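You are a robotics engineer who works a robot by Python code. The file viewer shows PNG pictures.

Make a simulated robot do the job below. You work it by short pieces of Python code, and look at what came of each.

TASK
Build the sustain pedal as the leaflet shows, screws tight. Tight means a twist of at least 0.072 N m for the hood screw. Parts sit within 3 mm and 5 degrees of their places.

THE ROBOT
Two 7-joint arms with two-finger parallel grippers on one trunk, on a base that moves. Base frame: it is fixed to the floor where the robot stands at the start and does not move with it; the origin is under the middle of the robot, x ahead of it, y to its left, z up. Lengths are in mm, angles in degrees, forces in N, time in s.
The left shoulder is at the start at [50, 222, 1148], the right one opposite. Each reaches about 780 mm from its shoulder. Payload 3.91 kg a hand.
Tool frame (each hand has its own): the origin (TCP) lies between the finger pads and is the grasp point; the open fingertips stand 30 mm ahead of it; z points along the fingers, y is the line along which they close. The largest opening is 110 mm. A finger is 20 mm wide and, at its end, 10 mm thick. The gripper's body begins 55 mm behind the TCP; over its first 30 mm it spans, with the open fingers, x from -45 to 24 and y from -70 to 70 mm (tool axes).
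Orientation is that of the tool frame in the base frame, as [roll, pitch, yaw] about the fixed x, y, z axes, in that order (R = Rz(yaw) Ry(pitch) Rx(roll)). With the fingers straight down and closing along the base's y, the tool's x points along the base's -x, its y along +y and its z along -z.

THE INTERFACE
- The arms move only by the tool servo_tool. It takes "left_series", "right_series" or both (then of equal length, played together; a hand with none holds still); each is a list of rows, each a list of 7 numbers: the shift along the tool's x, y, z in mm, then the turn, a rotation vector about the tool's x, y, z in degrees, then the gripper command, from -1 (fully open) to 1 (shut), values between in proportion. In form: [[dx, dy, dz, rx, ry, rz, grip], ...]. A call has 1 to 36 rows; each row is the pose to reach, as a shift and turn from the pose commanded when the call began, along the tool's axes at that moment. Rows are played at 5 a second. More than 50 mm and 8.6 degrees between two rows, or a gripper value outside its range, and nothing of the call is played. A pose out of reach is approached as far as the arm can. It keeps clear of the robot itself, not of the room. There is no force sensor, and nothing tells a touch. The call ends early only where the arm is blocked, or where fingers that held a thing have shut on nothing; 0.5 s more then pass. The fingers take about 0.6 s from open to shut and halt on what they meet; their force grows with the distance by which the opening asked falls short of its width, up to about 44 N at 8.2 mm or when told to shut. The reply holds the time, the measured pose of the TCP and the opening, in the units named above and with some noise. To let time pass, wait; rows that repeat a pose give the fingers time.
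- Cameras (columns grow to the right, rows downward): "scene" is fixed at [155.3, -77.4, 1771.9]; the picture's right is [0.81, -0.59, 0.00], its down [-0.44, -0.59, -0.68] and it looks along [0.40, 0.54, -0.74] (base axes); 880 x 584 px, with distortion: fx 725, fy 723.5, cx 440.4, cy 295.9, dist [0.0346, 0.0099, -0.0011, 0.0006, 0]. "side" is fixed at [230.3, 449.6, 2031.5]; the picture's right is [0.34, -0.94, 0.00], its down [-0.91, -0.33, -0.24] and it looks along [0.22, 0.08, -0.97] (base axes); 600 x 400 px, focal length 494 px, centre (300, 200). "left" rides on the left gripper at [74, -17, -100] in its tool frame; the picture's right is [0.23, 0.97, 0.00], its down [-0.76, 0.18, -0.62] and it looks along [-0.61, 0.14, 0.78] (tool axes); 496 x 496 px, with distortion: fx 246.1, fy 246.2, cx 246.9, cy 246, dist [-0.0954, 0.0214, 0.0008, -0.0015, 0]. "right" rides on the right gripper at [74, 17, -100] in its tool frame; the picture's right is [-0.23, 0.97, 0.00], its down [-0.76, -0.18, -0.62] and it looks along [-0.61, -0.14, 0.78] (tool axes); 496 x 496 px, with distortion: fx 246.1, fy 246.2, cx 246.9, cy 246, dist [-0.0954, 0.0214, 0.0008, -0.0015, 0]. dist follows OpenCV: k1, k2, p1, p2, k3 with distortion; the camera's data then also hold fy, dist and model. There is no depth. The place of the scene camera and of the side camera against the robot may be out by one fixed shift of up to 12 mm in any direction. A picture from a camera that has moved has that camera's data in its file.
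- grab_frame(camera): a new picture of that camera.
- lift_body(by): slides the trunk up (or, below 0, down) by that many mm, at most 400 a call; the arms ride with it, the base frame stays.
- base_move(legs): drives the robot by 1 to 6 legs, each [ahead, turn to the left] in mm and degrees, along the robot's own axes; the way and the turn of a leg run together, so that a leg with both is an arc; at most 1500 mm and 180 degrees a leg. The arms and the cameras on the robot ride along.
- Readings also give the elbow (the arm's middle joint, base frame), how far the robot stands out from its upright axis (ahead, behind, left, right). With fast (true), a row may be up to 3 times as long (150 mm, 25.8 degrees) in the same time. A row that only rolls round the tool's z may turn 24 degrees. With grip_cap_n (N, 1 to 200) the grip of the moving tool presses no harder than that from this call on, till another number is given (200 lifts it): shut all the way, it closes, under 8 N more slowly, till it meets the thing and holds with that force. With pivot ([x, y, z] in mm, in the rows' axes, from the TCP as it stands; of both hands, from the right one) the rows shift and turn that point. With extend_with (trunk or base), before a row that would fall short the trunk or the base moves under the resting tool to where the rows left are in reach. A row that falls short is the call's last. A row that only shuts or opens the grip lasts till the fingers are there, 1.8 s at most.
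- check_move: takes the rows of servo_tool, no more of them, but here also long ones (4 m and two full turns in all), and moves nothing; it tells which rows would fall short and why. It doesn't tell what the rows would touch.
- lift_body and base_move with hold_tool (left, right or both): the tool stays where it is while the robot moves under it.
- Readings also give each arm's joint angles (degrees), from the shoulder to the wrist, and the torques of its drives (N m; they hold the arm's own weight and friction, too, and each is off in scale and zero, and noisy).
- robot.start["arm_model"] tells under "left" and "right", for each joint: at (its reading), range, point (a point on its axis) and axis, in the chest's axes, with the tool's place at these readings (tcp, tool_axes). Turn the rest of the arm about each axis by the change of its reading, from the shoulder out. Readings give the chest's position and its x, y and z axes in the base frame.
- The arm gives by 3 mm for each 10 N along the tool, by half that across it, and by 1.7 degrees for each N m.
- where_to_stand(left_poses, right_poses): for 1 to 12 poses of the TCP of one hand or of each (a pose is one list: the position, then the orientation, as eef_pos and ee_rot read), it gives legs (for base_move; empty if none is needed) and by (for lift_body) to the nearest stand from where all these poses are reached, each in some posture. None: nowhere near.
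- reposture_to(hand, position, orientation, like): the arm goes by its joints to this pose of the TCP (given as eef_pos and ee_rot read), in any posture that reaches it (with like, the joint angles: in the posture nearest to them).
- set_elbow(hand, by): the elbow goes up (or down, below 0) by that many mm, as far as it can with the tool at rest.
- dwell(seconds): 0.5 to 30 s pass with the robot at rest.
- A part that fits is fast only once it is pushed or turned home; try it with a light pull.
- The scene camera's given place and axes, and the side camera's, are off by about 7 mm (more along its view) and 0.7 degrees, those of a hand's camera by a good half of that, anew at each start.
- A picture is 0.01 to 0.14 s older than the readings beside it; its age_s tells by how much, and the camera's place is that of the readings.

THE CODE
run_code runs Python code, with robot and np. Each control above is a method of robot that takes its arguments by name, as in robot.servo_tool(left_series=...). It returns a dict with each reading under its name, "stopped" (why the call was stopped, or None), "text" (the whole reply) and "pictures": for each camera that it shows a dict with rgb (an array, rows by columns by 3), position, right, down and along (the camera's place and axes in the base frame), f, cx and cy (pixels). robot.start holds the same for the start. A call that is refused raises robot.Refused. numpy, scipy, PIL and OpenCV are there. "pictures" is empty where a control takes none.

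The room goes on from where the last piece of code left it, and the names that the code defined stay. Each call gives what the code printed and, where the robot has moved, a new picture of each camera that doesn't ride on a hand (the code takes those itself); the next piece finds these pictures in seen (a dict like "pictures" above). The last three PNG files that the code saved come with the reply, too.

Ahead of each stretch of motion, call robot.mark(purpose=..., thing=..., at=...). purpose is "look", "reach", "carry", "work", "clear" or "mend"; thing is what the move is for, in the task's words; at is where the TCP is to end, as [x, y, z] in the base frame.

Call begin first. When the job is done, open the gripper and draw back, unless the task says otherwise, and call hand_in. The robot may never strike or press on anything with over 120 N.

Request:
begin()

```text
The code runs in /workdir/runs/start0.
t: 0.0
left_eef_pos: [336.5, 398.4, 1192.8]
left_ee_rot: [-180.0, 0.0, 179.9]
left_width: 110.0
left_joint angles: [1.8, 123.8, 17.0, 98.8, 127.0, -100.6, 17.1]
left_joint torques: [5.16, 9.27, 4.96, -3.59, 0.04, -0.01, -0.02]
left_elbow: [64.6, 466.8, 1315.7]
right_eef_pos: [341.0, 34.4, 1140.0]
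right_ee_rot: [180.0, 0.0, 180.0]
right_width: 110.0
right_joint angles: [106.2, 7.0, -72.4, 94.5, -71.6, 107.5, -87.2]
right_joint torques: [12.73, 1.7, 7.07, -0.9, 0.18, 0.11, -0.13]
right_elbow: [336.0, -240.2, 1237.6]
trunk travel left (down, up): [-390.0, 92.0]
robot x, y, heading: [1.8, 3.5, -0.1]
stands out: [400.0, 293.0, 536.0, 296.0]
chest position: [-1.3, 0.9, 1148.0]
chest axes: [[1.0, 0.0, 0.0], [0.0, 1.0, 0.0], [0.0, 0.0, 1.0]]
at 0 s; pictures: scene, side
```

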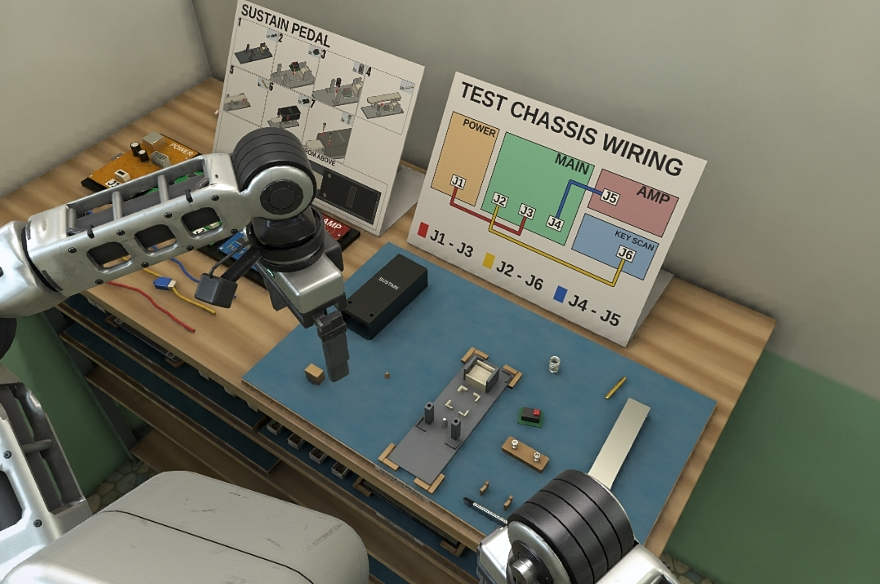

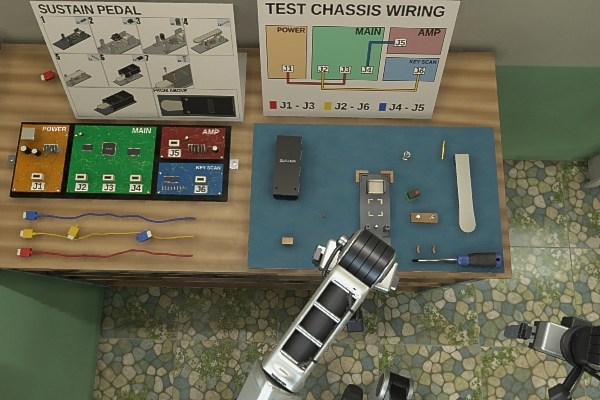

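```python
import numpy as np, cv2, json
from PIL import Image
print(robot.start.keys())
print(robot.start['text'] if 'text' in robot.start else '')
print(robot.start['arm_model'])
P={}
for c in ['scene','side','left','right']:
    r=robot.grab_frame(camera=c)
    p=r['pictures'][c]
    P[c]=p
    print(c,{k:v for k,v in p.items() if k!='rgb'})
def crop(img,x0,y0,x1,y1,s,name):
    im=Image.fromarray(img[y0:y1,x0:x1]).resize((int((x1-x0)*s),int((y1-y0)*s)),Image.LANCZOS); im.save(name)
crop(P['scene']['rgb'],200,0,440,240,5,'a.png')
crop(P['left']['rgb'],0,0,496,496,2,'b.png')
crop(P['right']['rgb'],0,0,496,496,2,'c.png')
```

```text
dict_keys(['stopped', 'text', 't', 'left_eef_pos', 'left_ee_rot', 'left_width', 'left_joint angles', 'left_joint torques', 'left_elbow', 'right_eef_pos', 'right_ee_rot', 'right_width', 'right_joint angles', 'right_joint torques', 'right_elbow', 'trunk travel left (down, up)', 'robot x, y, heading', 'stands out', 'chest position', 'chest axes', 'pictures', 'arm_model'])
t: 0.0
left_eef_pos: [336.5, 398.4, 1192.8]
left_ee_rot: [-180.0, 0.0, 179.9]
left_width: 110.0
left_joint angles: [1.8, 123.8, 17.0, 98.8, 127.0, -100.6, 17.1]
left_joint torques: [5.16, 9.27, 4.96, -3.59, 0.04, -0.01, -0.02]
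left_elbow: [64.6, 466.8, 1315.7]
right_eef_pos: [341.0, 34.4, 1140.0]
right_ee_rot: [180.0, 0.0, 180.0]
right_width: 110.0
right_joint angles: [106.2, 7.0, -72.4, 94.5, -71.6, 107.5, -87.2]
right_joint torques: [12.73, 1.7, 7.07, -0.9, 0.18, 0.11, -0.13]
right_elbow: [336.0, -240.2, 1237.6]
trunk travel left (down, up): [-390.0, 92.0]
robot x, y, heading: [1.8, 3.5, -0.1]
stands out: [400.0, 293.0, 536.0, 296.0]
chest position: [-1.3, 0.9, 1148.0]
chest axes: [[1.0, 0.0, 0.0], [0.0, 1.0, 0.0], [0.0, 0.0, 1.0]]
{'left': {'at': [1.81, 123.82, 17.0, 98.85, 127.04, -100.61, 17.1], 'range': [[-66.0, 170.0], [-23.0, 147.0], [-147.0, 147.0], [2.0, 144.0], [-164.0, 164.0], [-115.0, 115.0], [-172.0, 172.0]], 'point': [[50.0, 157.8, 0.0], [50.0, 222.2, 0.0], [48.4, 296.4, 49.7], [63.7, 466.2, 171.0], [152.9, 455.5, 199.8], [336.9, 399.0, 235.9], [336.9, 399.0, 180.9]], 'axis': [[0.0, -1.0, 0.0], [0.9995, 0.0, 0.0316], [0.0176, -0.8308, -0.5563], [0.3173, 0.5323, -0.7848], [-0.9396, 0.2886, -0.1841], [-0.2937, -0.9559, 0.0004], [0.0002, 0.0004, 1.0]], 'slides': [False, False, False, False, False, False, False], 'tcp': [336.9, 398.9, 45.9], 'tool_axes': [[-1.0, -0.0003, 0.0002], [-0.0003, 1.0, -0.0004], [-0.0002, -0.0004, -1.0]]}, 'right': {'at': [106.24, 7.01, -72.35, 94.46, -71.56, 107.49, -87.16], 'range': [[-66.0, 170.0], [-23.0, 147.0], [-147.0, 147.0], [2.0, 144.0], [-164.0, 164.0], [-115.0, 115.0], [-172.0, 172.0]], 'point': [[50.0, -157.8, 0.0], [50.0, -222.2, 0.0], [135.1, -233.1, 24.8], [334.1, -239.6, 89.1], [348.8, -152.8, 122.9], [339.6, 33.7, 181.8], [339.6, 33.7, 126.8]], 'axis': [[0.0, -1.0, 0.0], [0.2797, 0.0, -0.9601], [0.9529, -0.122, 0.2776], [-0.302, -0.3009, 0.9046], [-0.0472, 0.9524, 0.301], [-0.9988, -0.0495, -0.0002], [0.0002, 0.0006, -1.0]], 'slides': [False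, False, False, False, False, False, False], 'tcp': [339.6, 33.8, -8.2], 'tool_axes': [[-1.0, 0.0, -0.0002], [0.0, 1.0, 0.0006], [0.0002, 0.0006, -1.0]]}}
scene {'position': array([ 155.3,  -77.4, 1771.9]), 'right': array([ 0.8062, -0.5917,  0.    ]), 'down': array([-0.4362, -0.5944, -0.6756]), 'along': array([ 0.3997,  0.5447, -0.7373]), 'f': 725.0, 'cx': 440.4, 'cy': 295.9, 'fy': 723.5, 'dist': array([ 0.0346,  0.0099, -0.0011,  0.0006,  0.    ]), 'model': 'radial', 'age_s': 0.096}
side {'position': array([ 230.3,  449.6, 2031.5]), 'right': array([ 0.3421, -0.9397,  0.    ]), 'down': array([-0.9125, -0.3323, -0.2385]), 'along': array([ 0.2241,  0.0816, -0.9711]), 'f': 494.4, 'cx': 300.0, 'cy': 200.0, 'age_s': 0.103}
left {'position': array([ 264.3,  381. , 1294.6]), 'right': array([-2.276e-01,  9.738e-01, -9.000e-04]), 'down': array([0.7627, 0.1789, 0.6215]), 'along': array([ 0.6053,  0.1409, -0.7834]), 'f': 246.1, 'cx': 246.9, 'cy': 246.0, 'fy': 246.2, 'dist': array([-0.0954,  0.0214,  0.0008, -0.0015,  0.    ]), 'model': 'radial', 'age_s': 0.051}
right {'position': array([ 266.2,   50.6, 1239.3]), 'right': array([ 2.273e-01,  9.738e-01, -2.000e-04]), 'down': array([ 0.7609, -0.1775,  0.6241]), 'along': array([ 0.6077, -0.142 , -0.7813]), 'f': 246.1, 'cx': 246.9, 'cy': 246.0, 'fy': 246.2, 'dist': array([-0.0954,  0.0214,  0.0008, -0.0015,  0.    ]), 'model': 'radial', 'age_s': 0.024}
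at 0 s; pictures: a.png, b.png, c.png
```

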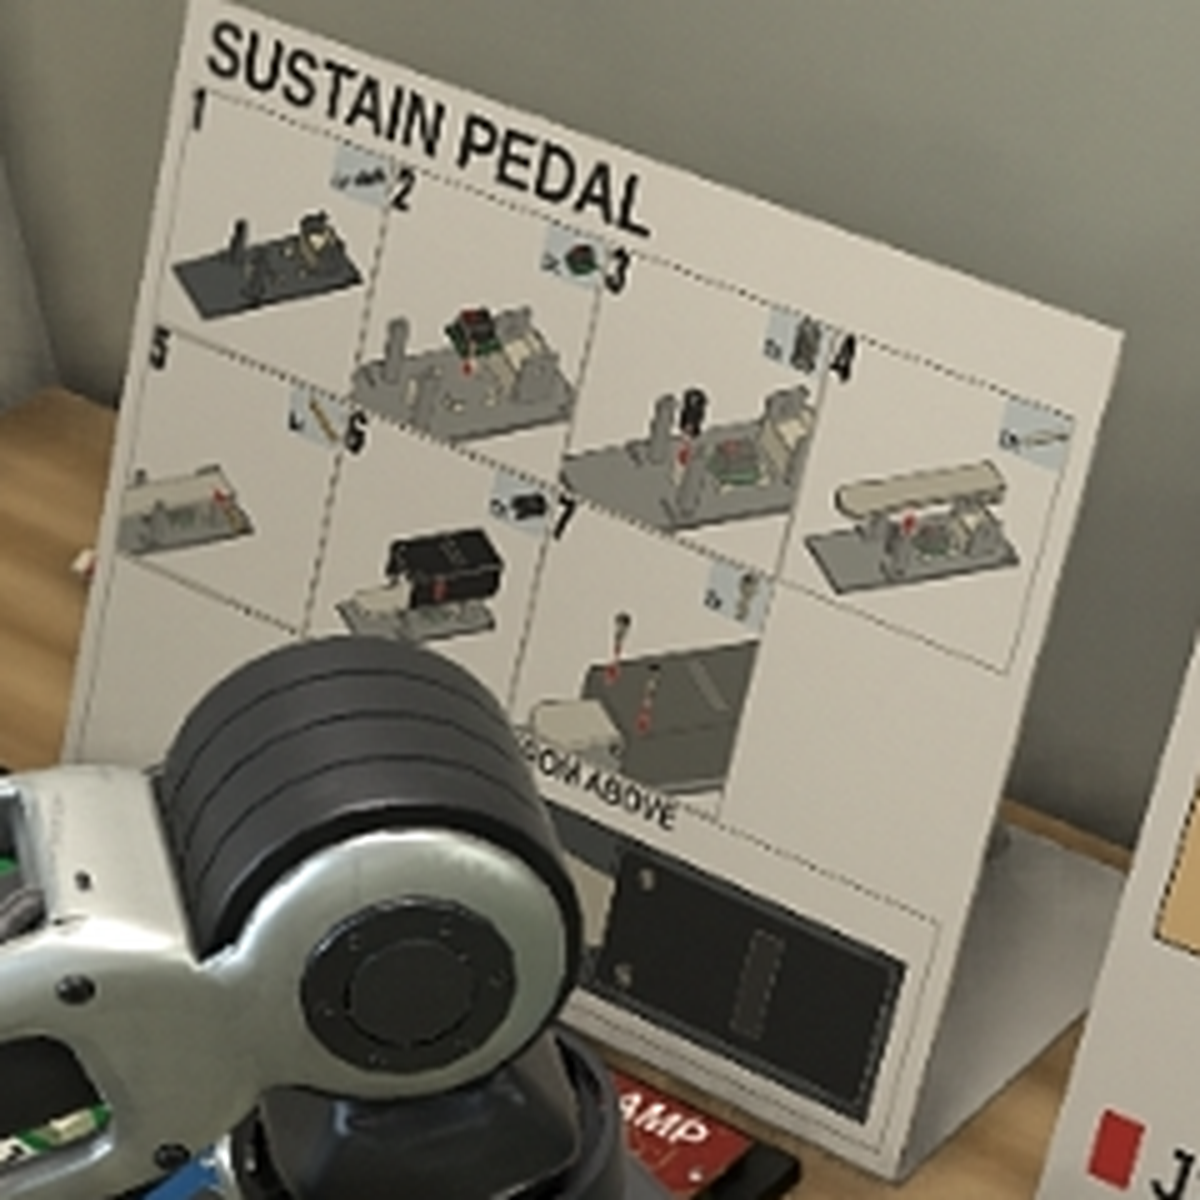

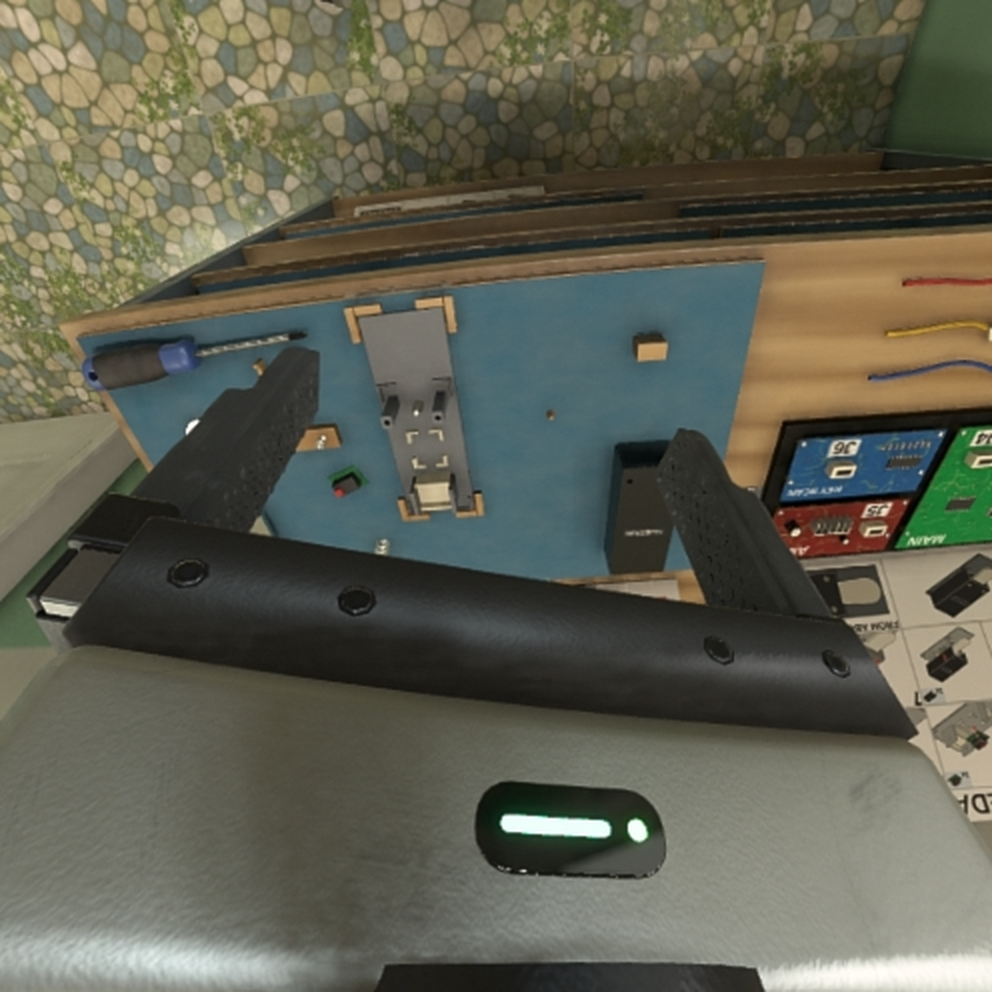

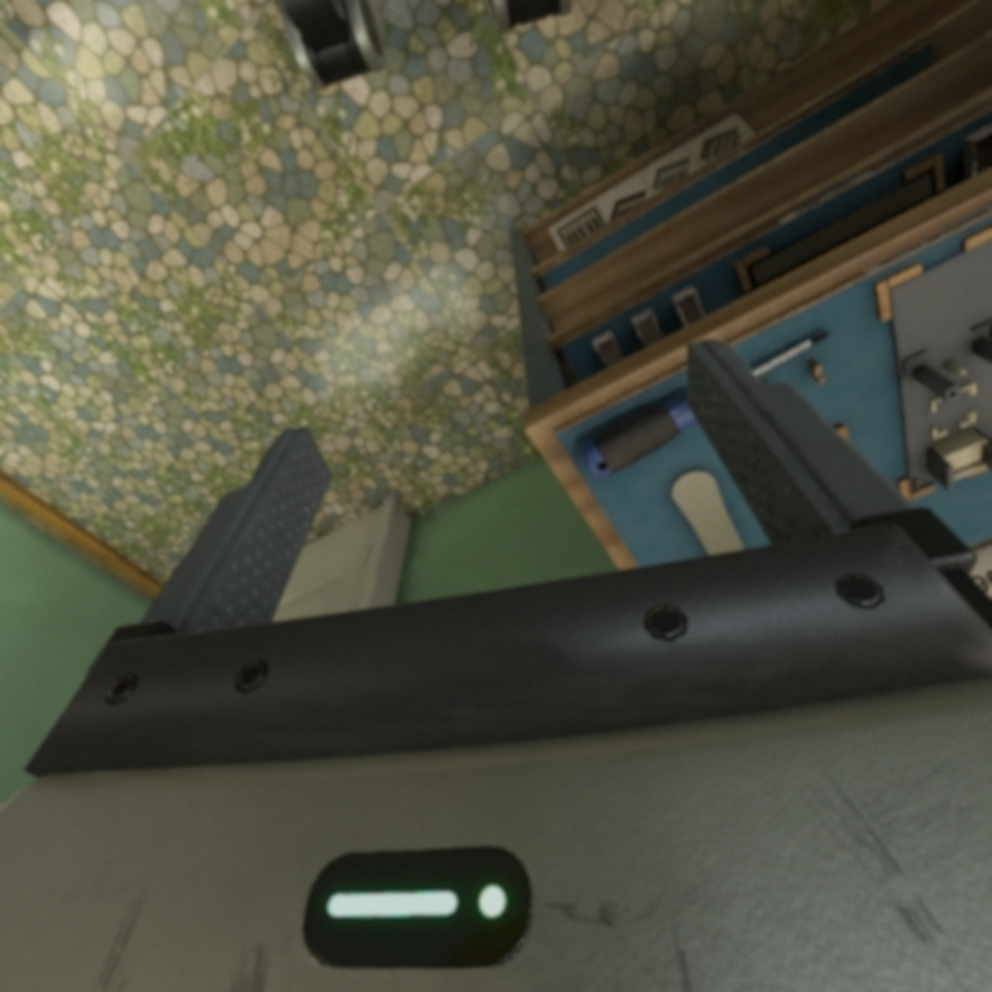

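```python
def grab(c,n=6):
    acc=None
    for i in range(n):
        r=robot.grab_frame(camera=c); p=r['pictures'][c]
        acc=p['rgb'].astype(np.float32) if acc is None else acc+p['rgb']
    p=dict(p); p['rgb']=np.clip(acc/n+0.5,0,255).astype(np.uint8); p['r']={k:v for k,v in r.items() if k!='pictures'}
    return p
S0=grab('scene',10); D0=grab('side',10); L0=grab('left',10); R0=grab('right',10)
print(S0['r'])
crop(S0['rgb'],360,320,680,540,4.5,'a.png')
crop(D0['rgb'],240,115,510,285,5,'b.png')
crop(D0['rgb'],30,0,250,125,6,'c.png')
```

```text
{'stopped': None, 'text': 'taken', 'taken': ''}
at 0 s; pictures: a.png, b.png, c.png
```

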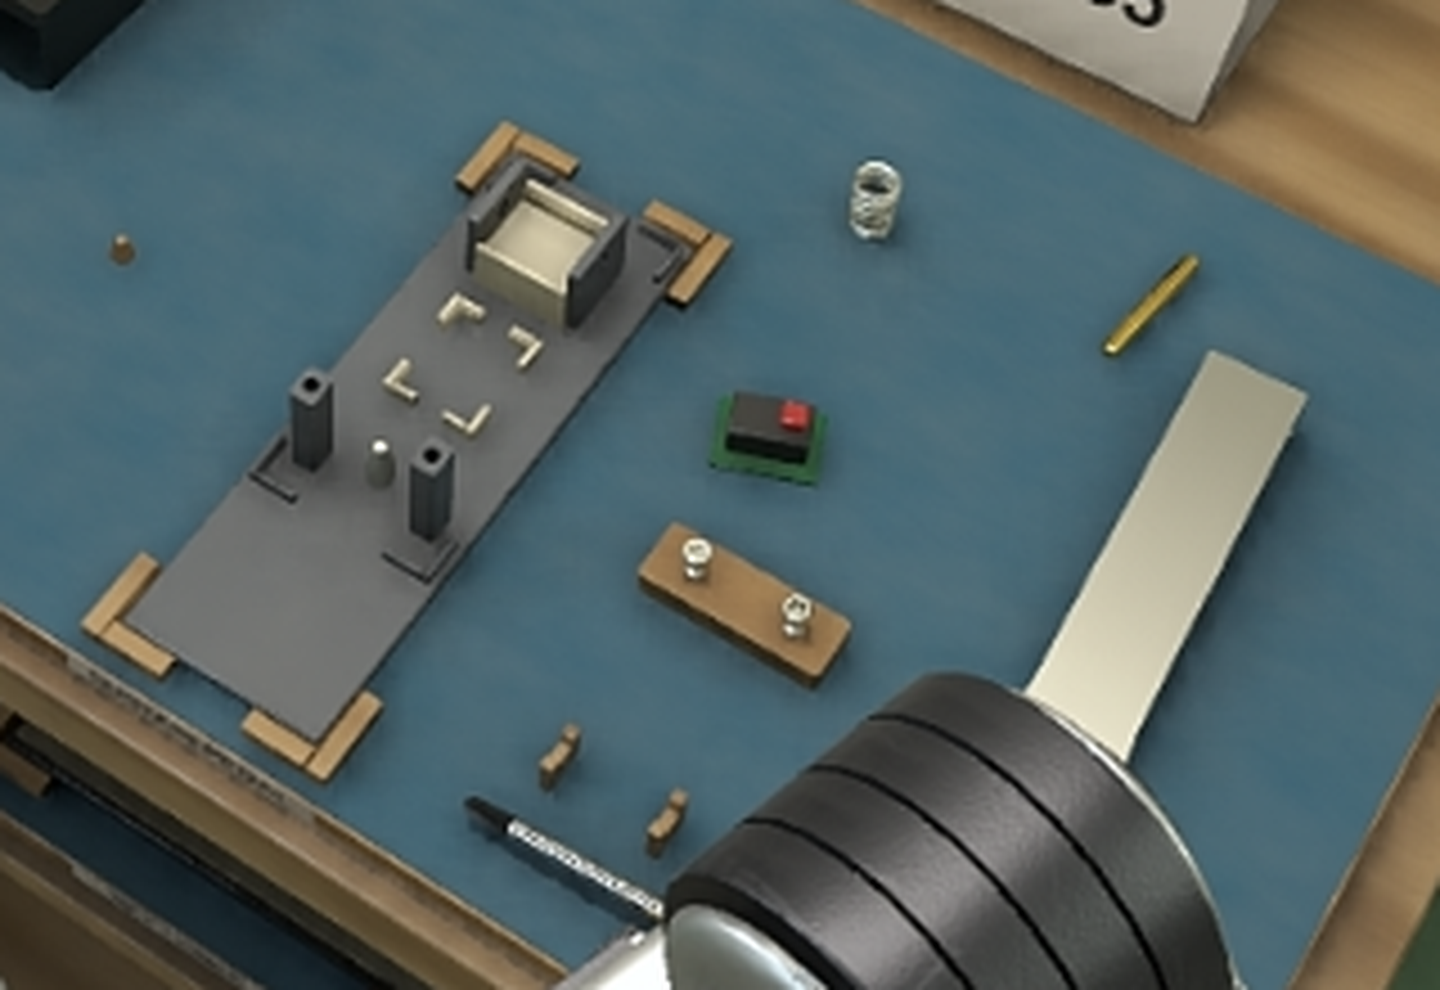

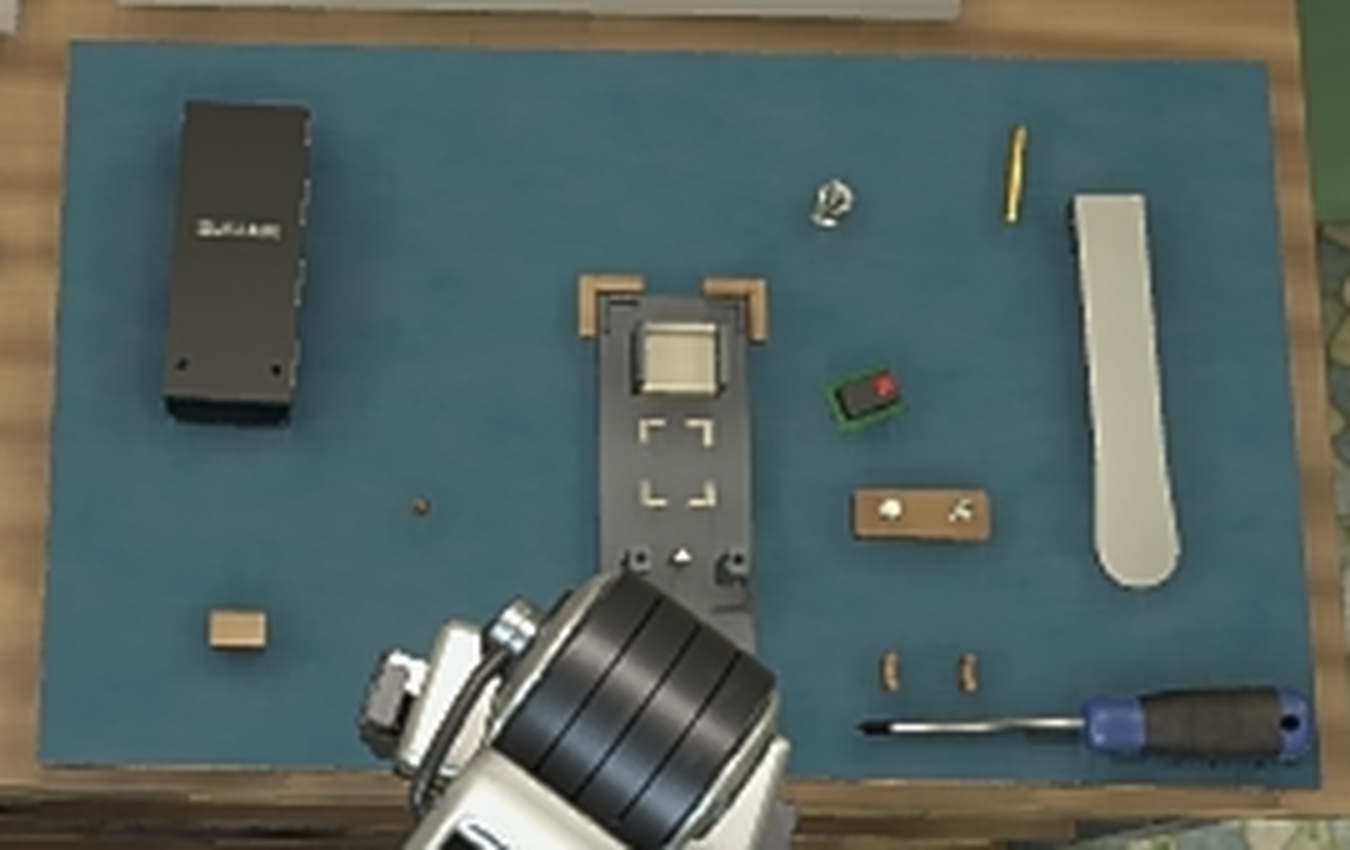

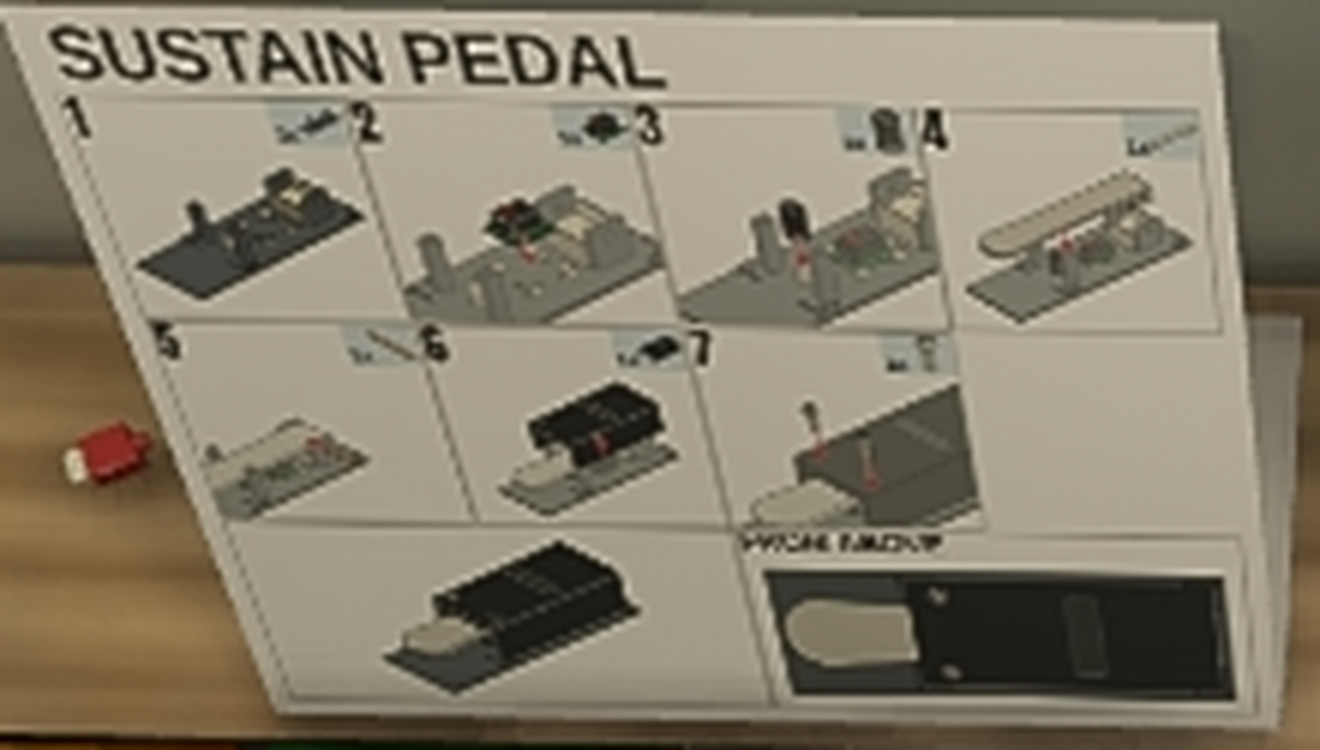

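```python
from scipy.spatial.transform import Rotation as Rot
from scipy.optimize import least_squares
from PIL import ImageDraw
def Kd(p):
    K=np.array([[p['f'],0,p['cx']],[0,p.get('fy',p['f']),p['cy']],[0,0,1.]])
    return K,np.array(p.get('dist',np.zeros(5)),float)
def Rc(p):
    R=np.array([p['right'],p['down'],p['along']],float).T
    u,s,vt=np.linalg.svd(R); return u@vt
def ray(p,uv):
    K,d=Kd(p)
    n=cv2.undistortPointsIter(np.array(uv,float).reshape(-1,1,2),K,d,None,None,(3,50,1e-9)).reshape(-1,2)
    v=np.c_[n,np.ones(len(n))]@Rc(p).T
    v/=np.linalg.norm(v,axis=1)[:,None]
    return v if np.ndim(uv)>1 else v[0]
def proj(p,X):
    K,d=Kd(p); X=np.array(X,float)
    Y=(X.reshape(-1,3)-p['position'])@Rc(p)
    x=Y[:,0]/Y[:,2]; y=Y[:,1]/Y[:,2]; r2=x*x+y*y
    k=1+d[0]*r2+d[1]*r2*r2+d[4]*r2**3
    xd=x*k+2*d[2]*x*y+d[3]*(r2+2*x*x); yd=y*k+d[2]*(r2+2*y*y)+2*d[3]*x*y
    o=np.c_[K[0,0]*xd+K[0,2],K[1,1]*yd+K[1,2]]
    return o if X.ndim>1 else o[0]
def onz(p,uv,z):
    v=ray(p,uv); o=np.array(p['position'])
    if v.ndim==1: return o+v*(z-o[2])/v[2]
    return o+v*((z-o[2])/v[:,2])[:,None]
def tri(obs):
    A=np.zeros((3,3)); b=np.zeros(3)
    for p,uv in obs:
        v=ray(p,uv); M=np.eye(3)-np.outer(v,v); A+=M; b+=M@p['position']
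    X=np.linalg.solve(A,b)
    return X,[np.round(proj(p,X)-uv,1) for p,uv in obs]
def gcrop(img,x0,y0,x1,y1,s,name=None,step=10,pts=None,gain=1.0,gamma=1.0):
    # enlarged crop with ticks in pixel-centre coordinates
    a=img[y0:y1,x0:x1].astype(np.float32)
    a=np.clip(255*((a/255)**gamma)*gain,0,255).astype(np.uint8)
    im=Image.fromarray(a).resize((int((x1-x0)*s),int((y1-y0)*s)),Image.BICUBIC)
    dr=ImageDraw.Draw(im)
    for x in range((x0//step+1)*step,x1,step):
        X=(x-x0+.5)*s; dr.line([(X,0),(X,8)],fill=(255,255,0)); dr.text((X+2,8),str(x),fill=(255,255,0))
    for y in range((y0//step+1)*step,y1,step):
        Y=(y-y0+.5)*s; dr.line([(0,Y),(8,Y)],fill=(255,255,0)); dr.text((10,Y-5),str(y),fill=(255,255,0))
    if pts is not None:
        for q in np.array(pts).reshape(-1,2):
            X=(q[0]-x0+.5)*s;Y=(q[1]-y0+.5)*s
            dr.ellipse([X-1.5,Y-1.5,X+1.5,Y+1.5],fill=(255,0,255))
    if name: im.save(name)
    return im
np.set_printoptions(precision=2,suppress=True,linewidth=150)
gcrop(L0['rgb'],140,130,300,290,8,'a.png')
gcrop(S0['rgb'],370,340,530,500,8,'b.png')
gcrop(D0['rgb'],340,130,480,270,8,'c.png')
```

```text
at 0 s; pictures: a.png, b.png, c.png
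```

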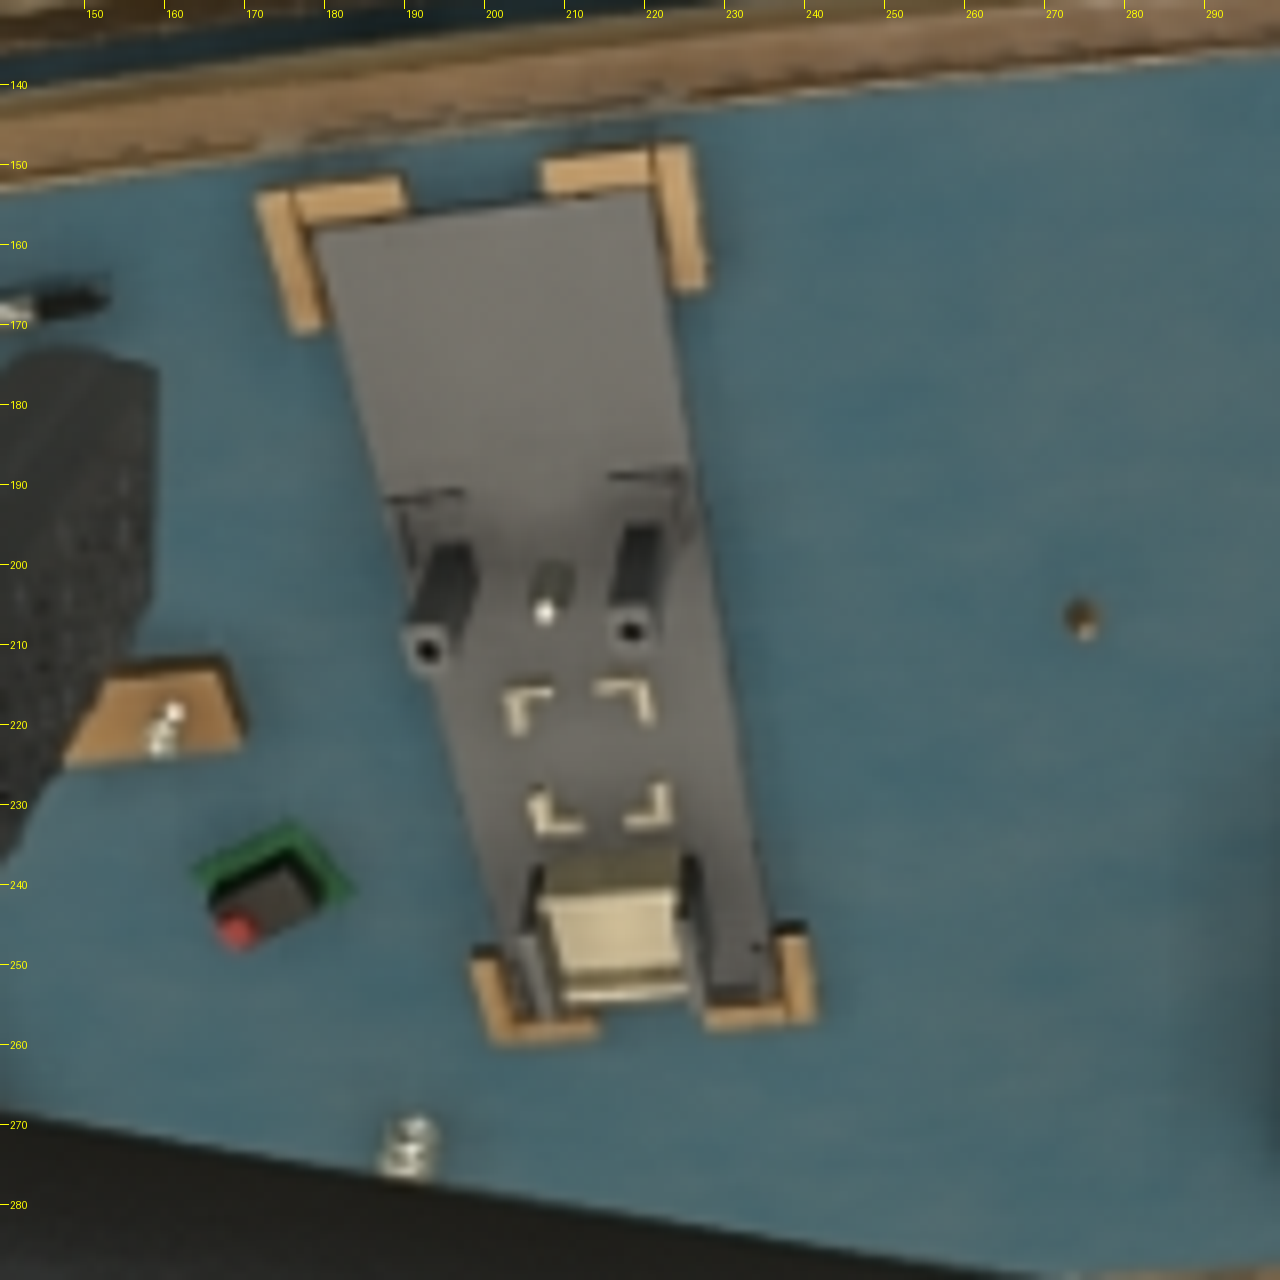

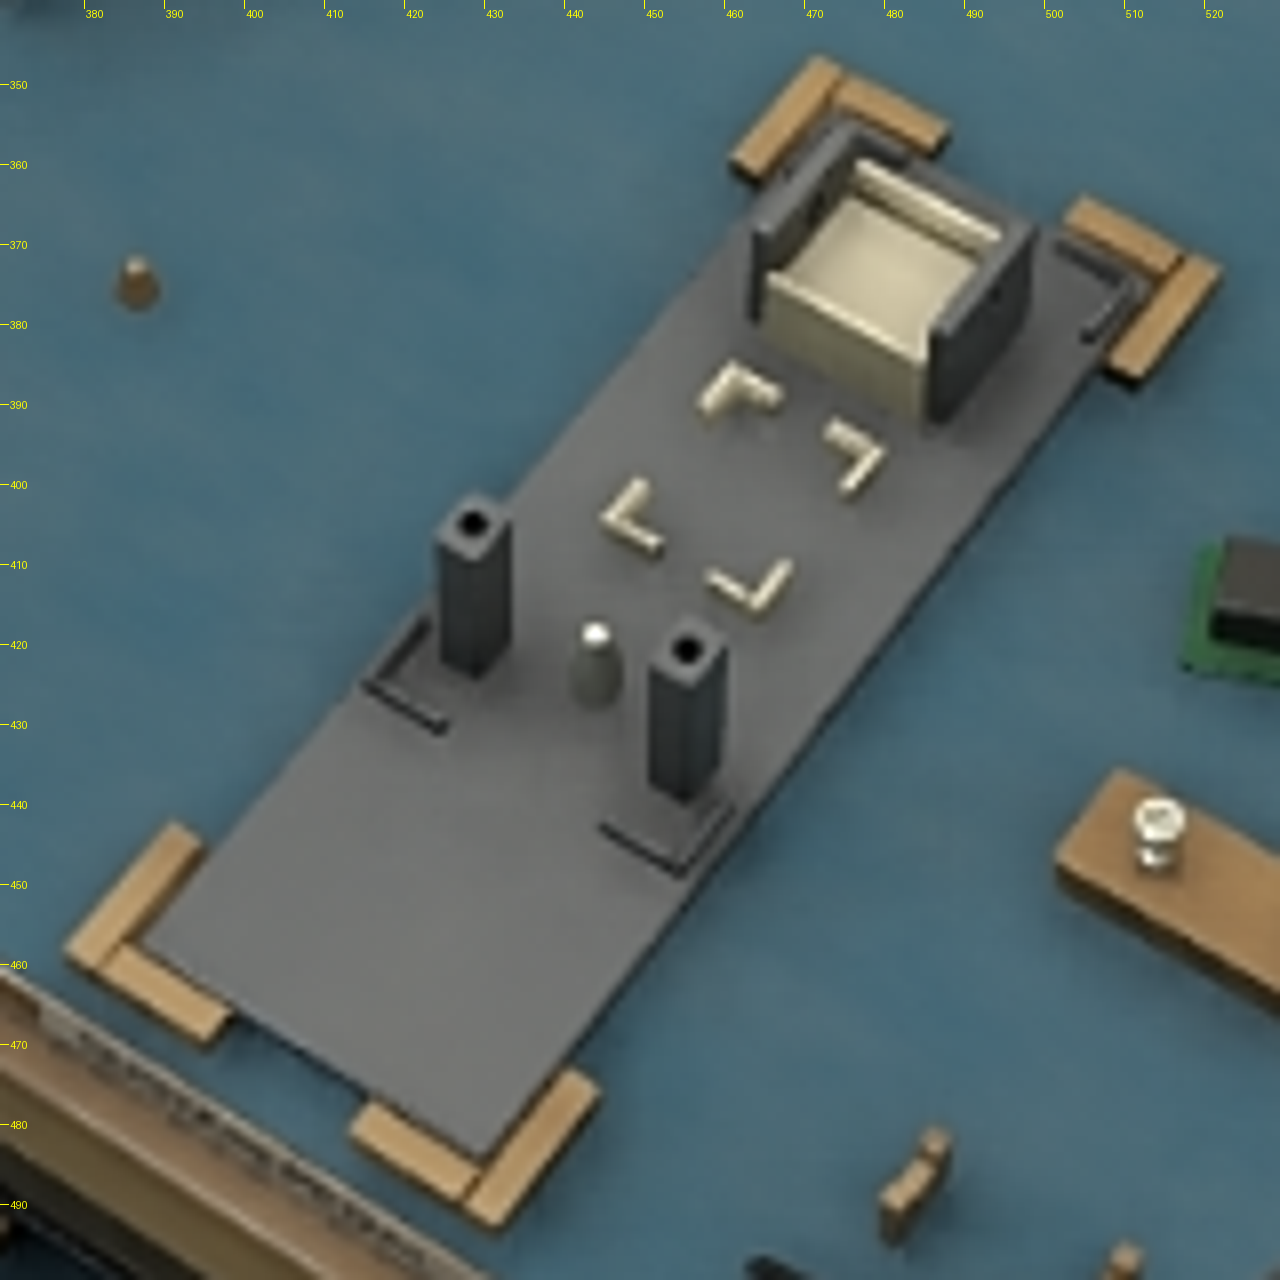

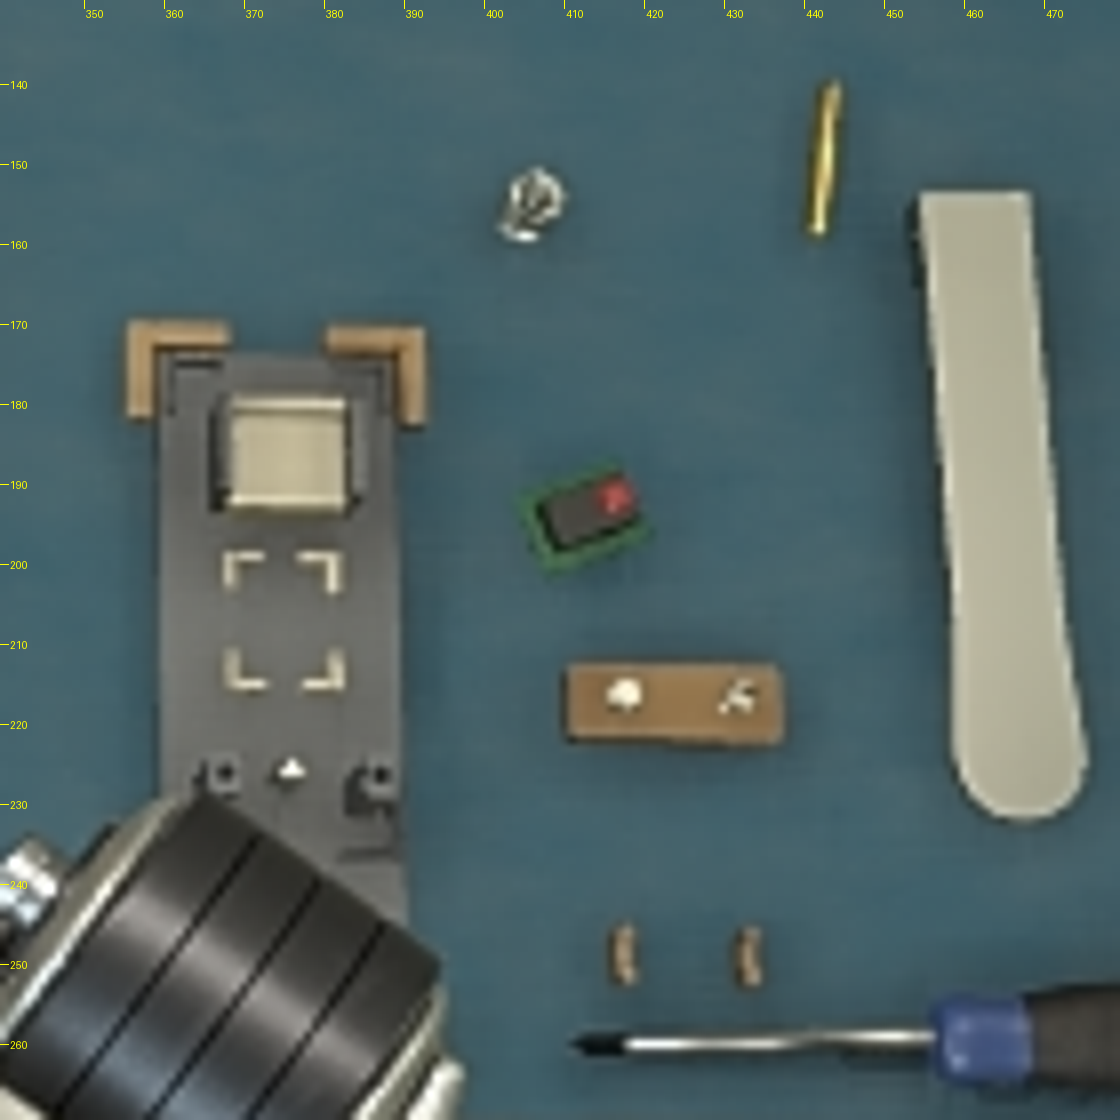

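```python
def cp(x0,y0,s): return lambda X,Y: np.array([x0+X/s-.5,y0+Y/s-.5])
l=cp(140,130,8); s=cp(370,340,8); d=cp(340,130,8); s2=cp(360,320,4.5); d2=cp(240,115,5)
OBS={
'postR':[(L0,l(428,651)),(S0,s(687,649)),(D0,d(380,776))],
'postL':[(L0,l(631,631)),(S0,s(473,523)),(D0,d(225,773))],
'peg':[(L0,l(544,611)),(S0,s(595,633)),(D0,d(291,769))],
'jigNR':[(L0,l(256,193)),(S0,s(495,1228))],
'jigNL':[(L0,l(690,145)),(S0,s(65,945))],
'jigFR':[(L0,l(492,1046)),(S0,s(1222,268)),(D0,d(426,328))],
'jigFL':[(L0,l(817,1022)),(S0,s(820,55)),(D0,d(127,321))],
'red':[(L0,l(237,935)),(S0,s2(795,410)),(D0,d(617,494))],
'cone':[(L0,l(1088,631)),(S0,s(136,265)),(D0,d2(423,504))],
'matNL':[(L0,np.array([765/2-.5,262/2-.5])),(S0,np.array([242,379.])),(D0,d2(38,765))],
}
for k,o in OBS.items():
    X,e=tri(o); print(k,X,e)
    if len(o)==3: print('    ',tri(o[:2])[0],tri(o[1:])[0])
```

```text
postR [488.21 339.58 940.97] [array([-0.9,  1.2]), array([1.2, 0.5]), array([-1.5,  0.9])]
     [486.69 340.91 940.65] [487.64 338.21 946.31]
postL [473.44 380.39 942.54] [array([-0.7,  1.4]), array([1.2, 0.5]), array([-1.4,  1.1])]
     [471.5  381.37 942.77] [473.28 379.15 947.25]
peg [485.65 361.51 920.8 ] [array([-0.5,  1.4]), array([1.4, 0.5]), array([-1.4,  1.2])]
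     [483.26 362.3  921.68] [485.53 360.52 925.54]
jigNR [411.69 291.58 901.57] [array([ 0. , -0.2]), array([ 0.1, -0.2])]
jigNL [382.6  374.72 905.01] [array([ 0. , -0.2]), array([ 0.1, -0.1])]
jigFR [631.23 364.34 903.68] [array([-0.5,  1.6]), array([1. , 1.6]), array([-1.6,  0.7])]
     [629.73 365.85 903.25] [629.11 362.68 912.54]
jigFL [602.6  447.9  903.79] [array([-0.2,  1.6]), array([1.1, 1.3]), array([-1.3,  0.9])]
     [600.35 448.59 904.42] [601.32 446.37 911.04]
red [598.11 297.81 915.1 ] [array([-0.6,  1.6]), array([1. , 1.6]), array([-1.6,  0.6])]
     [596.76 299.43 914.62] [596.15 296.5  923.84]
cone [469.42 480.52 910.33] [array([-0.4,  1.6]), array([1.6, 0.4]), array([-1.3,  1.5])]
     [466.   480.13 912.8 ] [469.72 479.42 914.51]
matNL [298.05 604.13 900.47] [array([ 0.6, -0.5]), array([ 2.9, -1. ]), array([-0.7,  1.2])]
     [296.75 605.83 898.17] [297.5  604.17 901.03]
at 0 s; pictures: none, as the robot has not moved
```

```python
S1=grab('scene',30); D1=grab('side',30)
def rect(img,quad,W,H):
    M=cv2.getPerspectiveTransform(np.float32([[0,0],[W,0],[W,H],[0,H]]),np.float32(quad))
    return cv2.warpPerspective(img,M,(W,H),flags=cv2.INTER_LANCZOS4|cv2.WARP_INVERSE_MAP)
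gcrop(S1['rgb'],265,30,370,115,13,'a.png',gain=1.2)
gcrop(S1['rgb'],218,60,360,165,10,'b.png',gain=1.2)
gcrop(S1['rgb'],350,60,425,135,14,'c.png',gain=1.2)
```

```text
at 0 s; pictures: a.png, b.png, c.png
```

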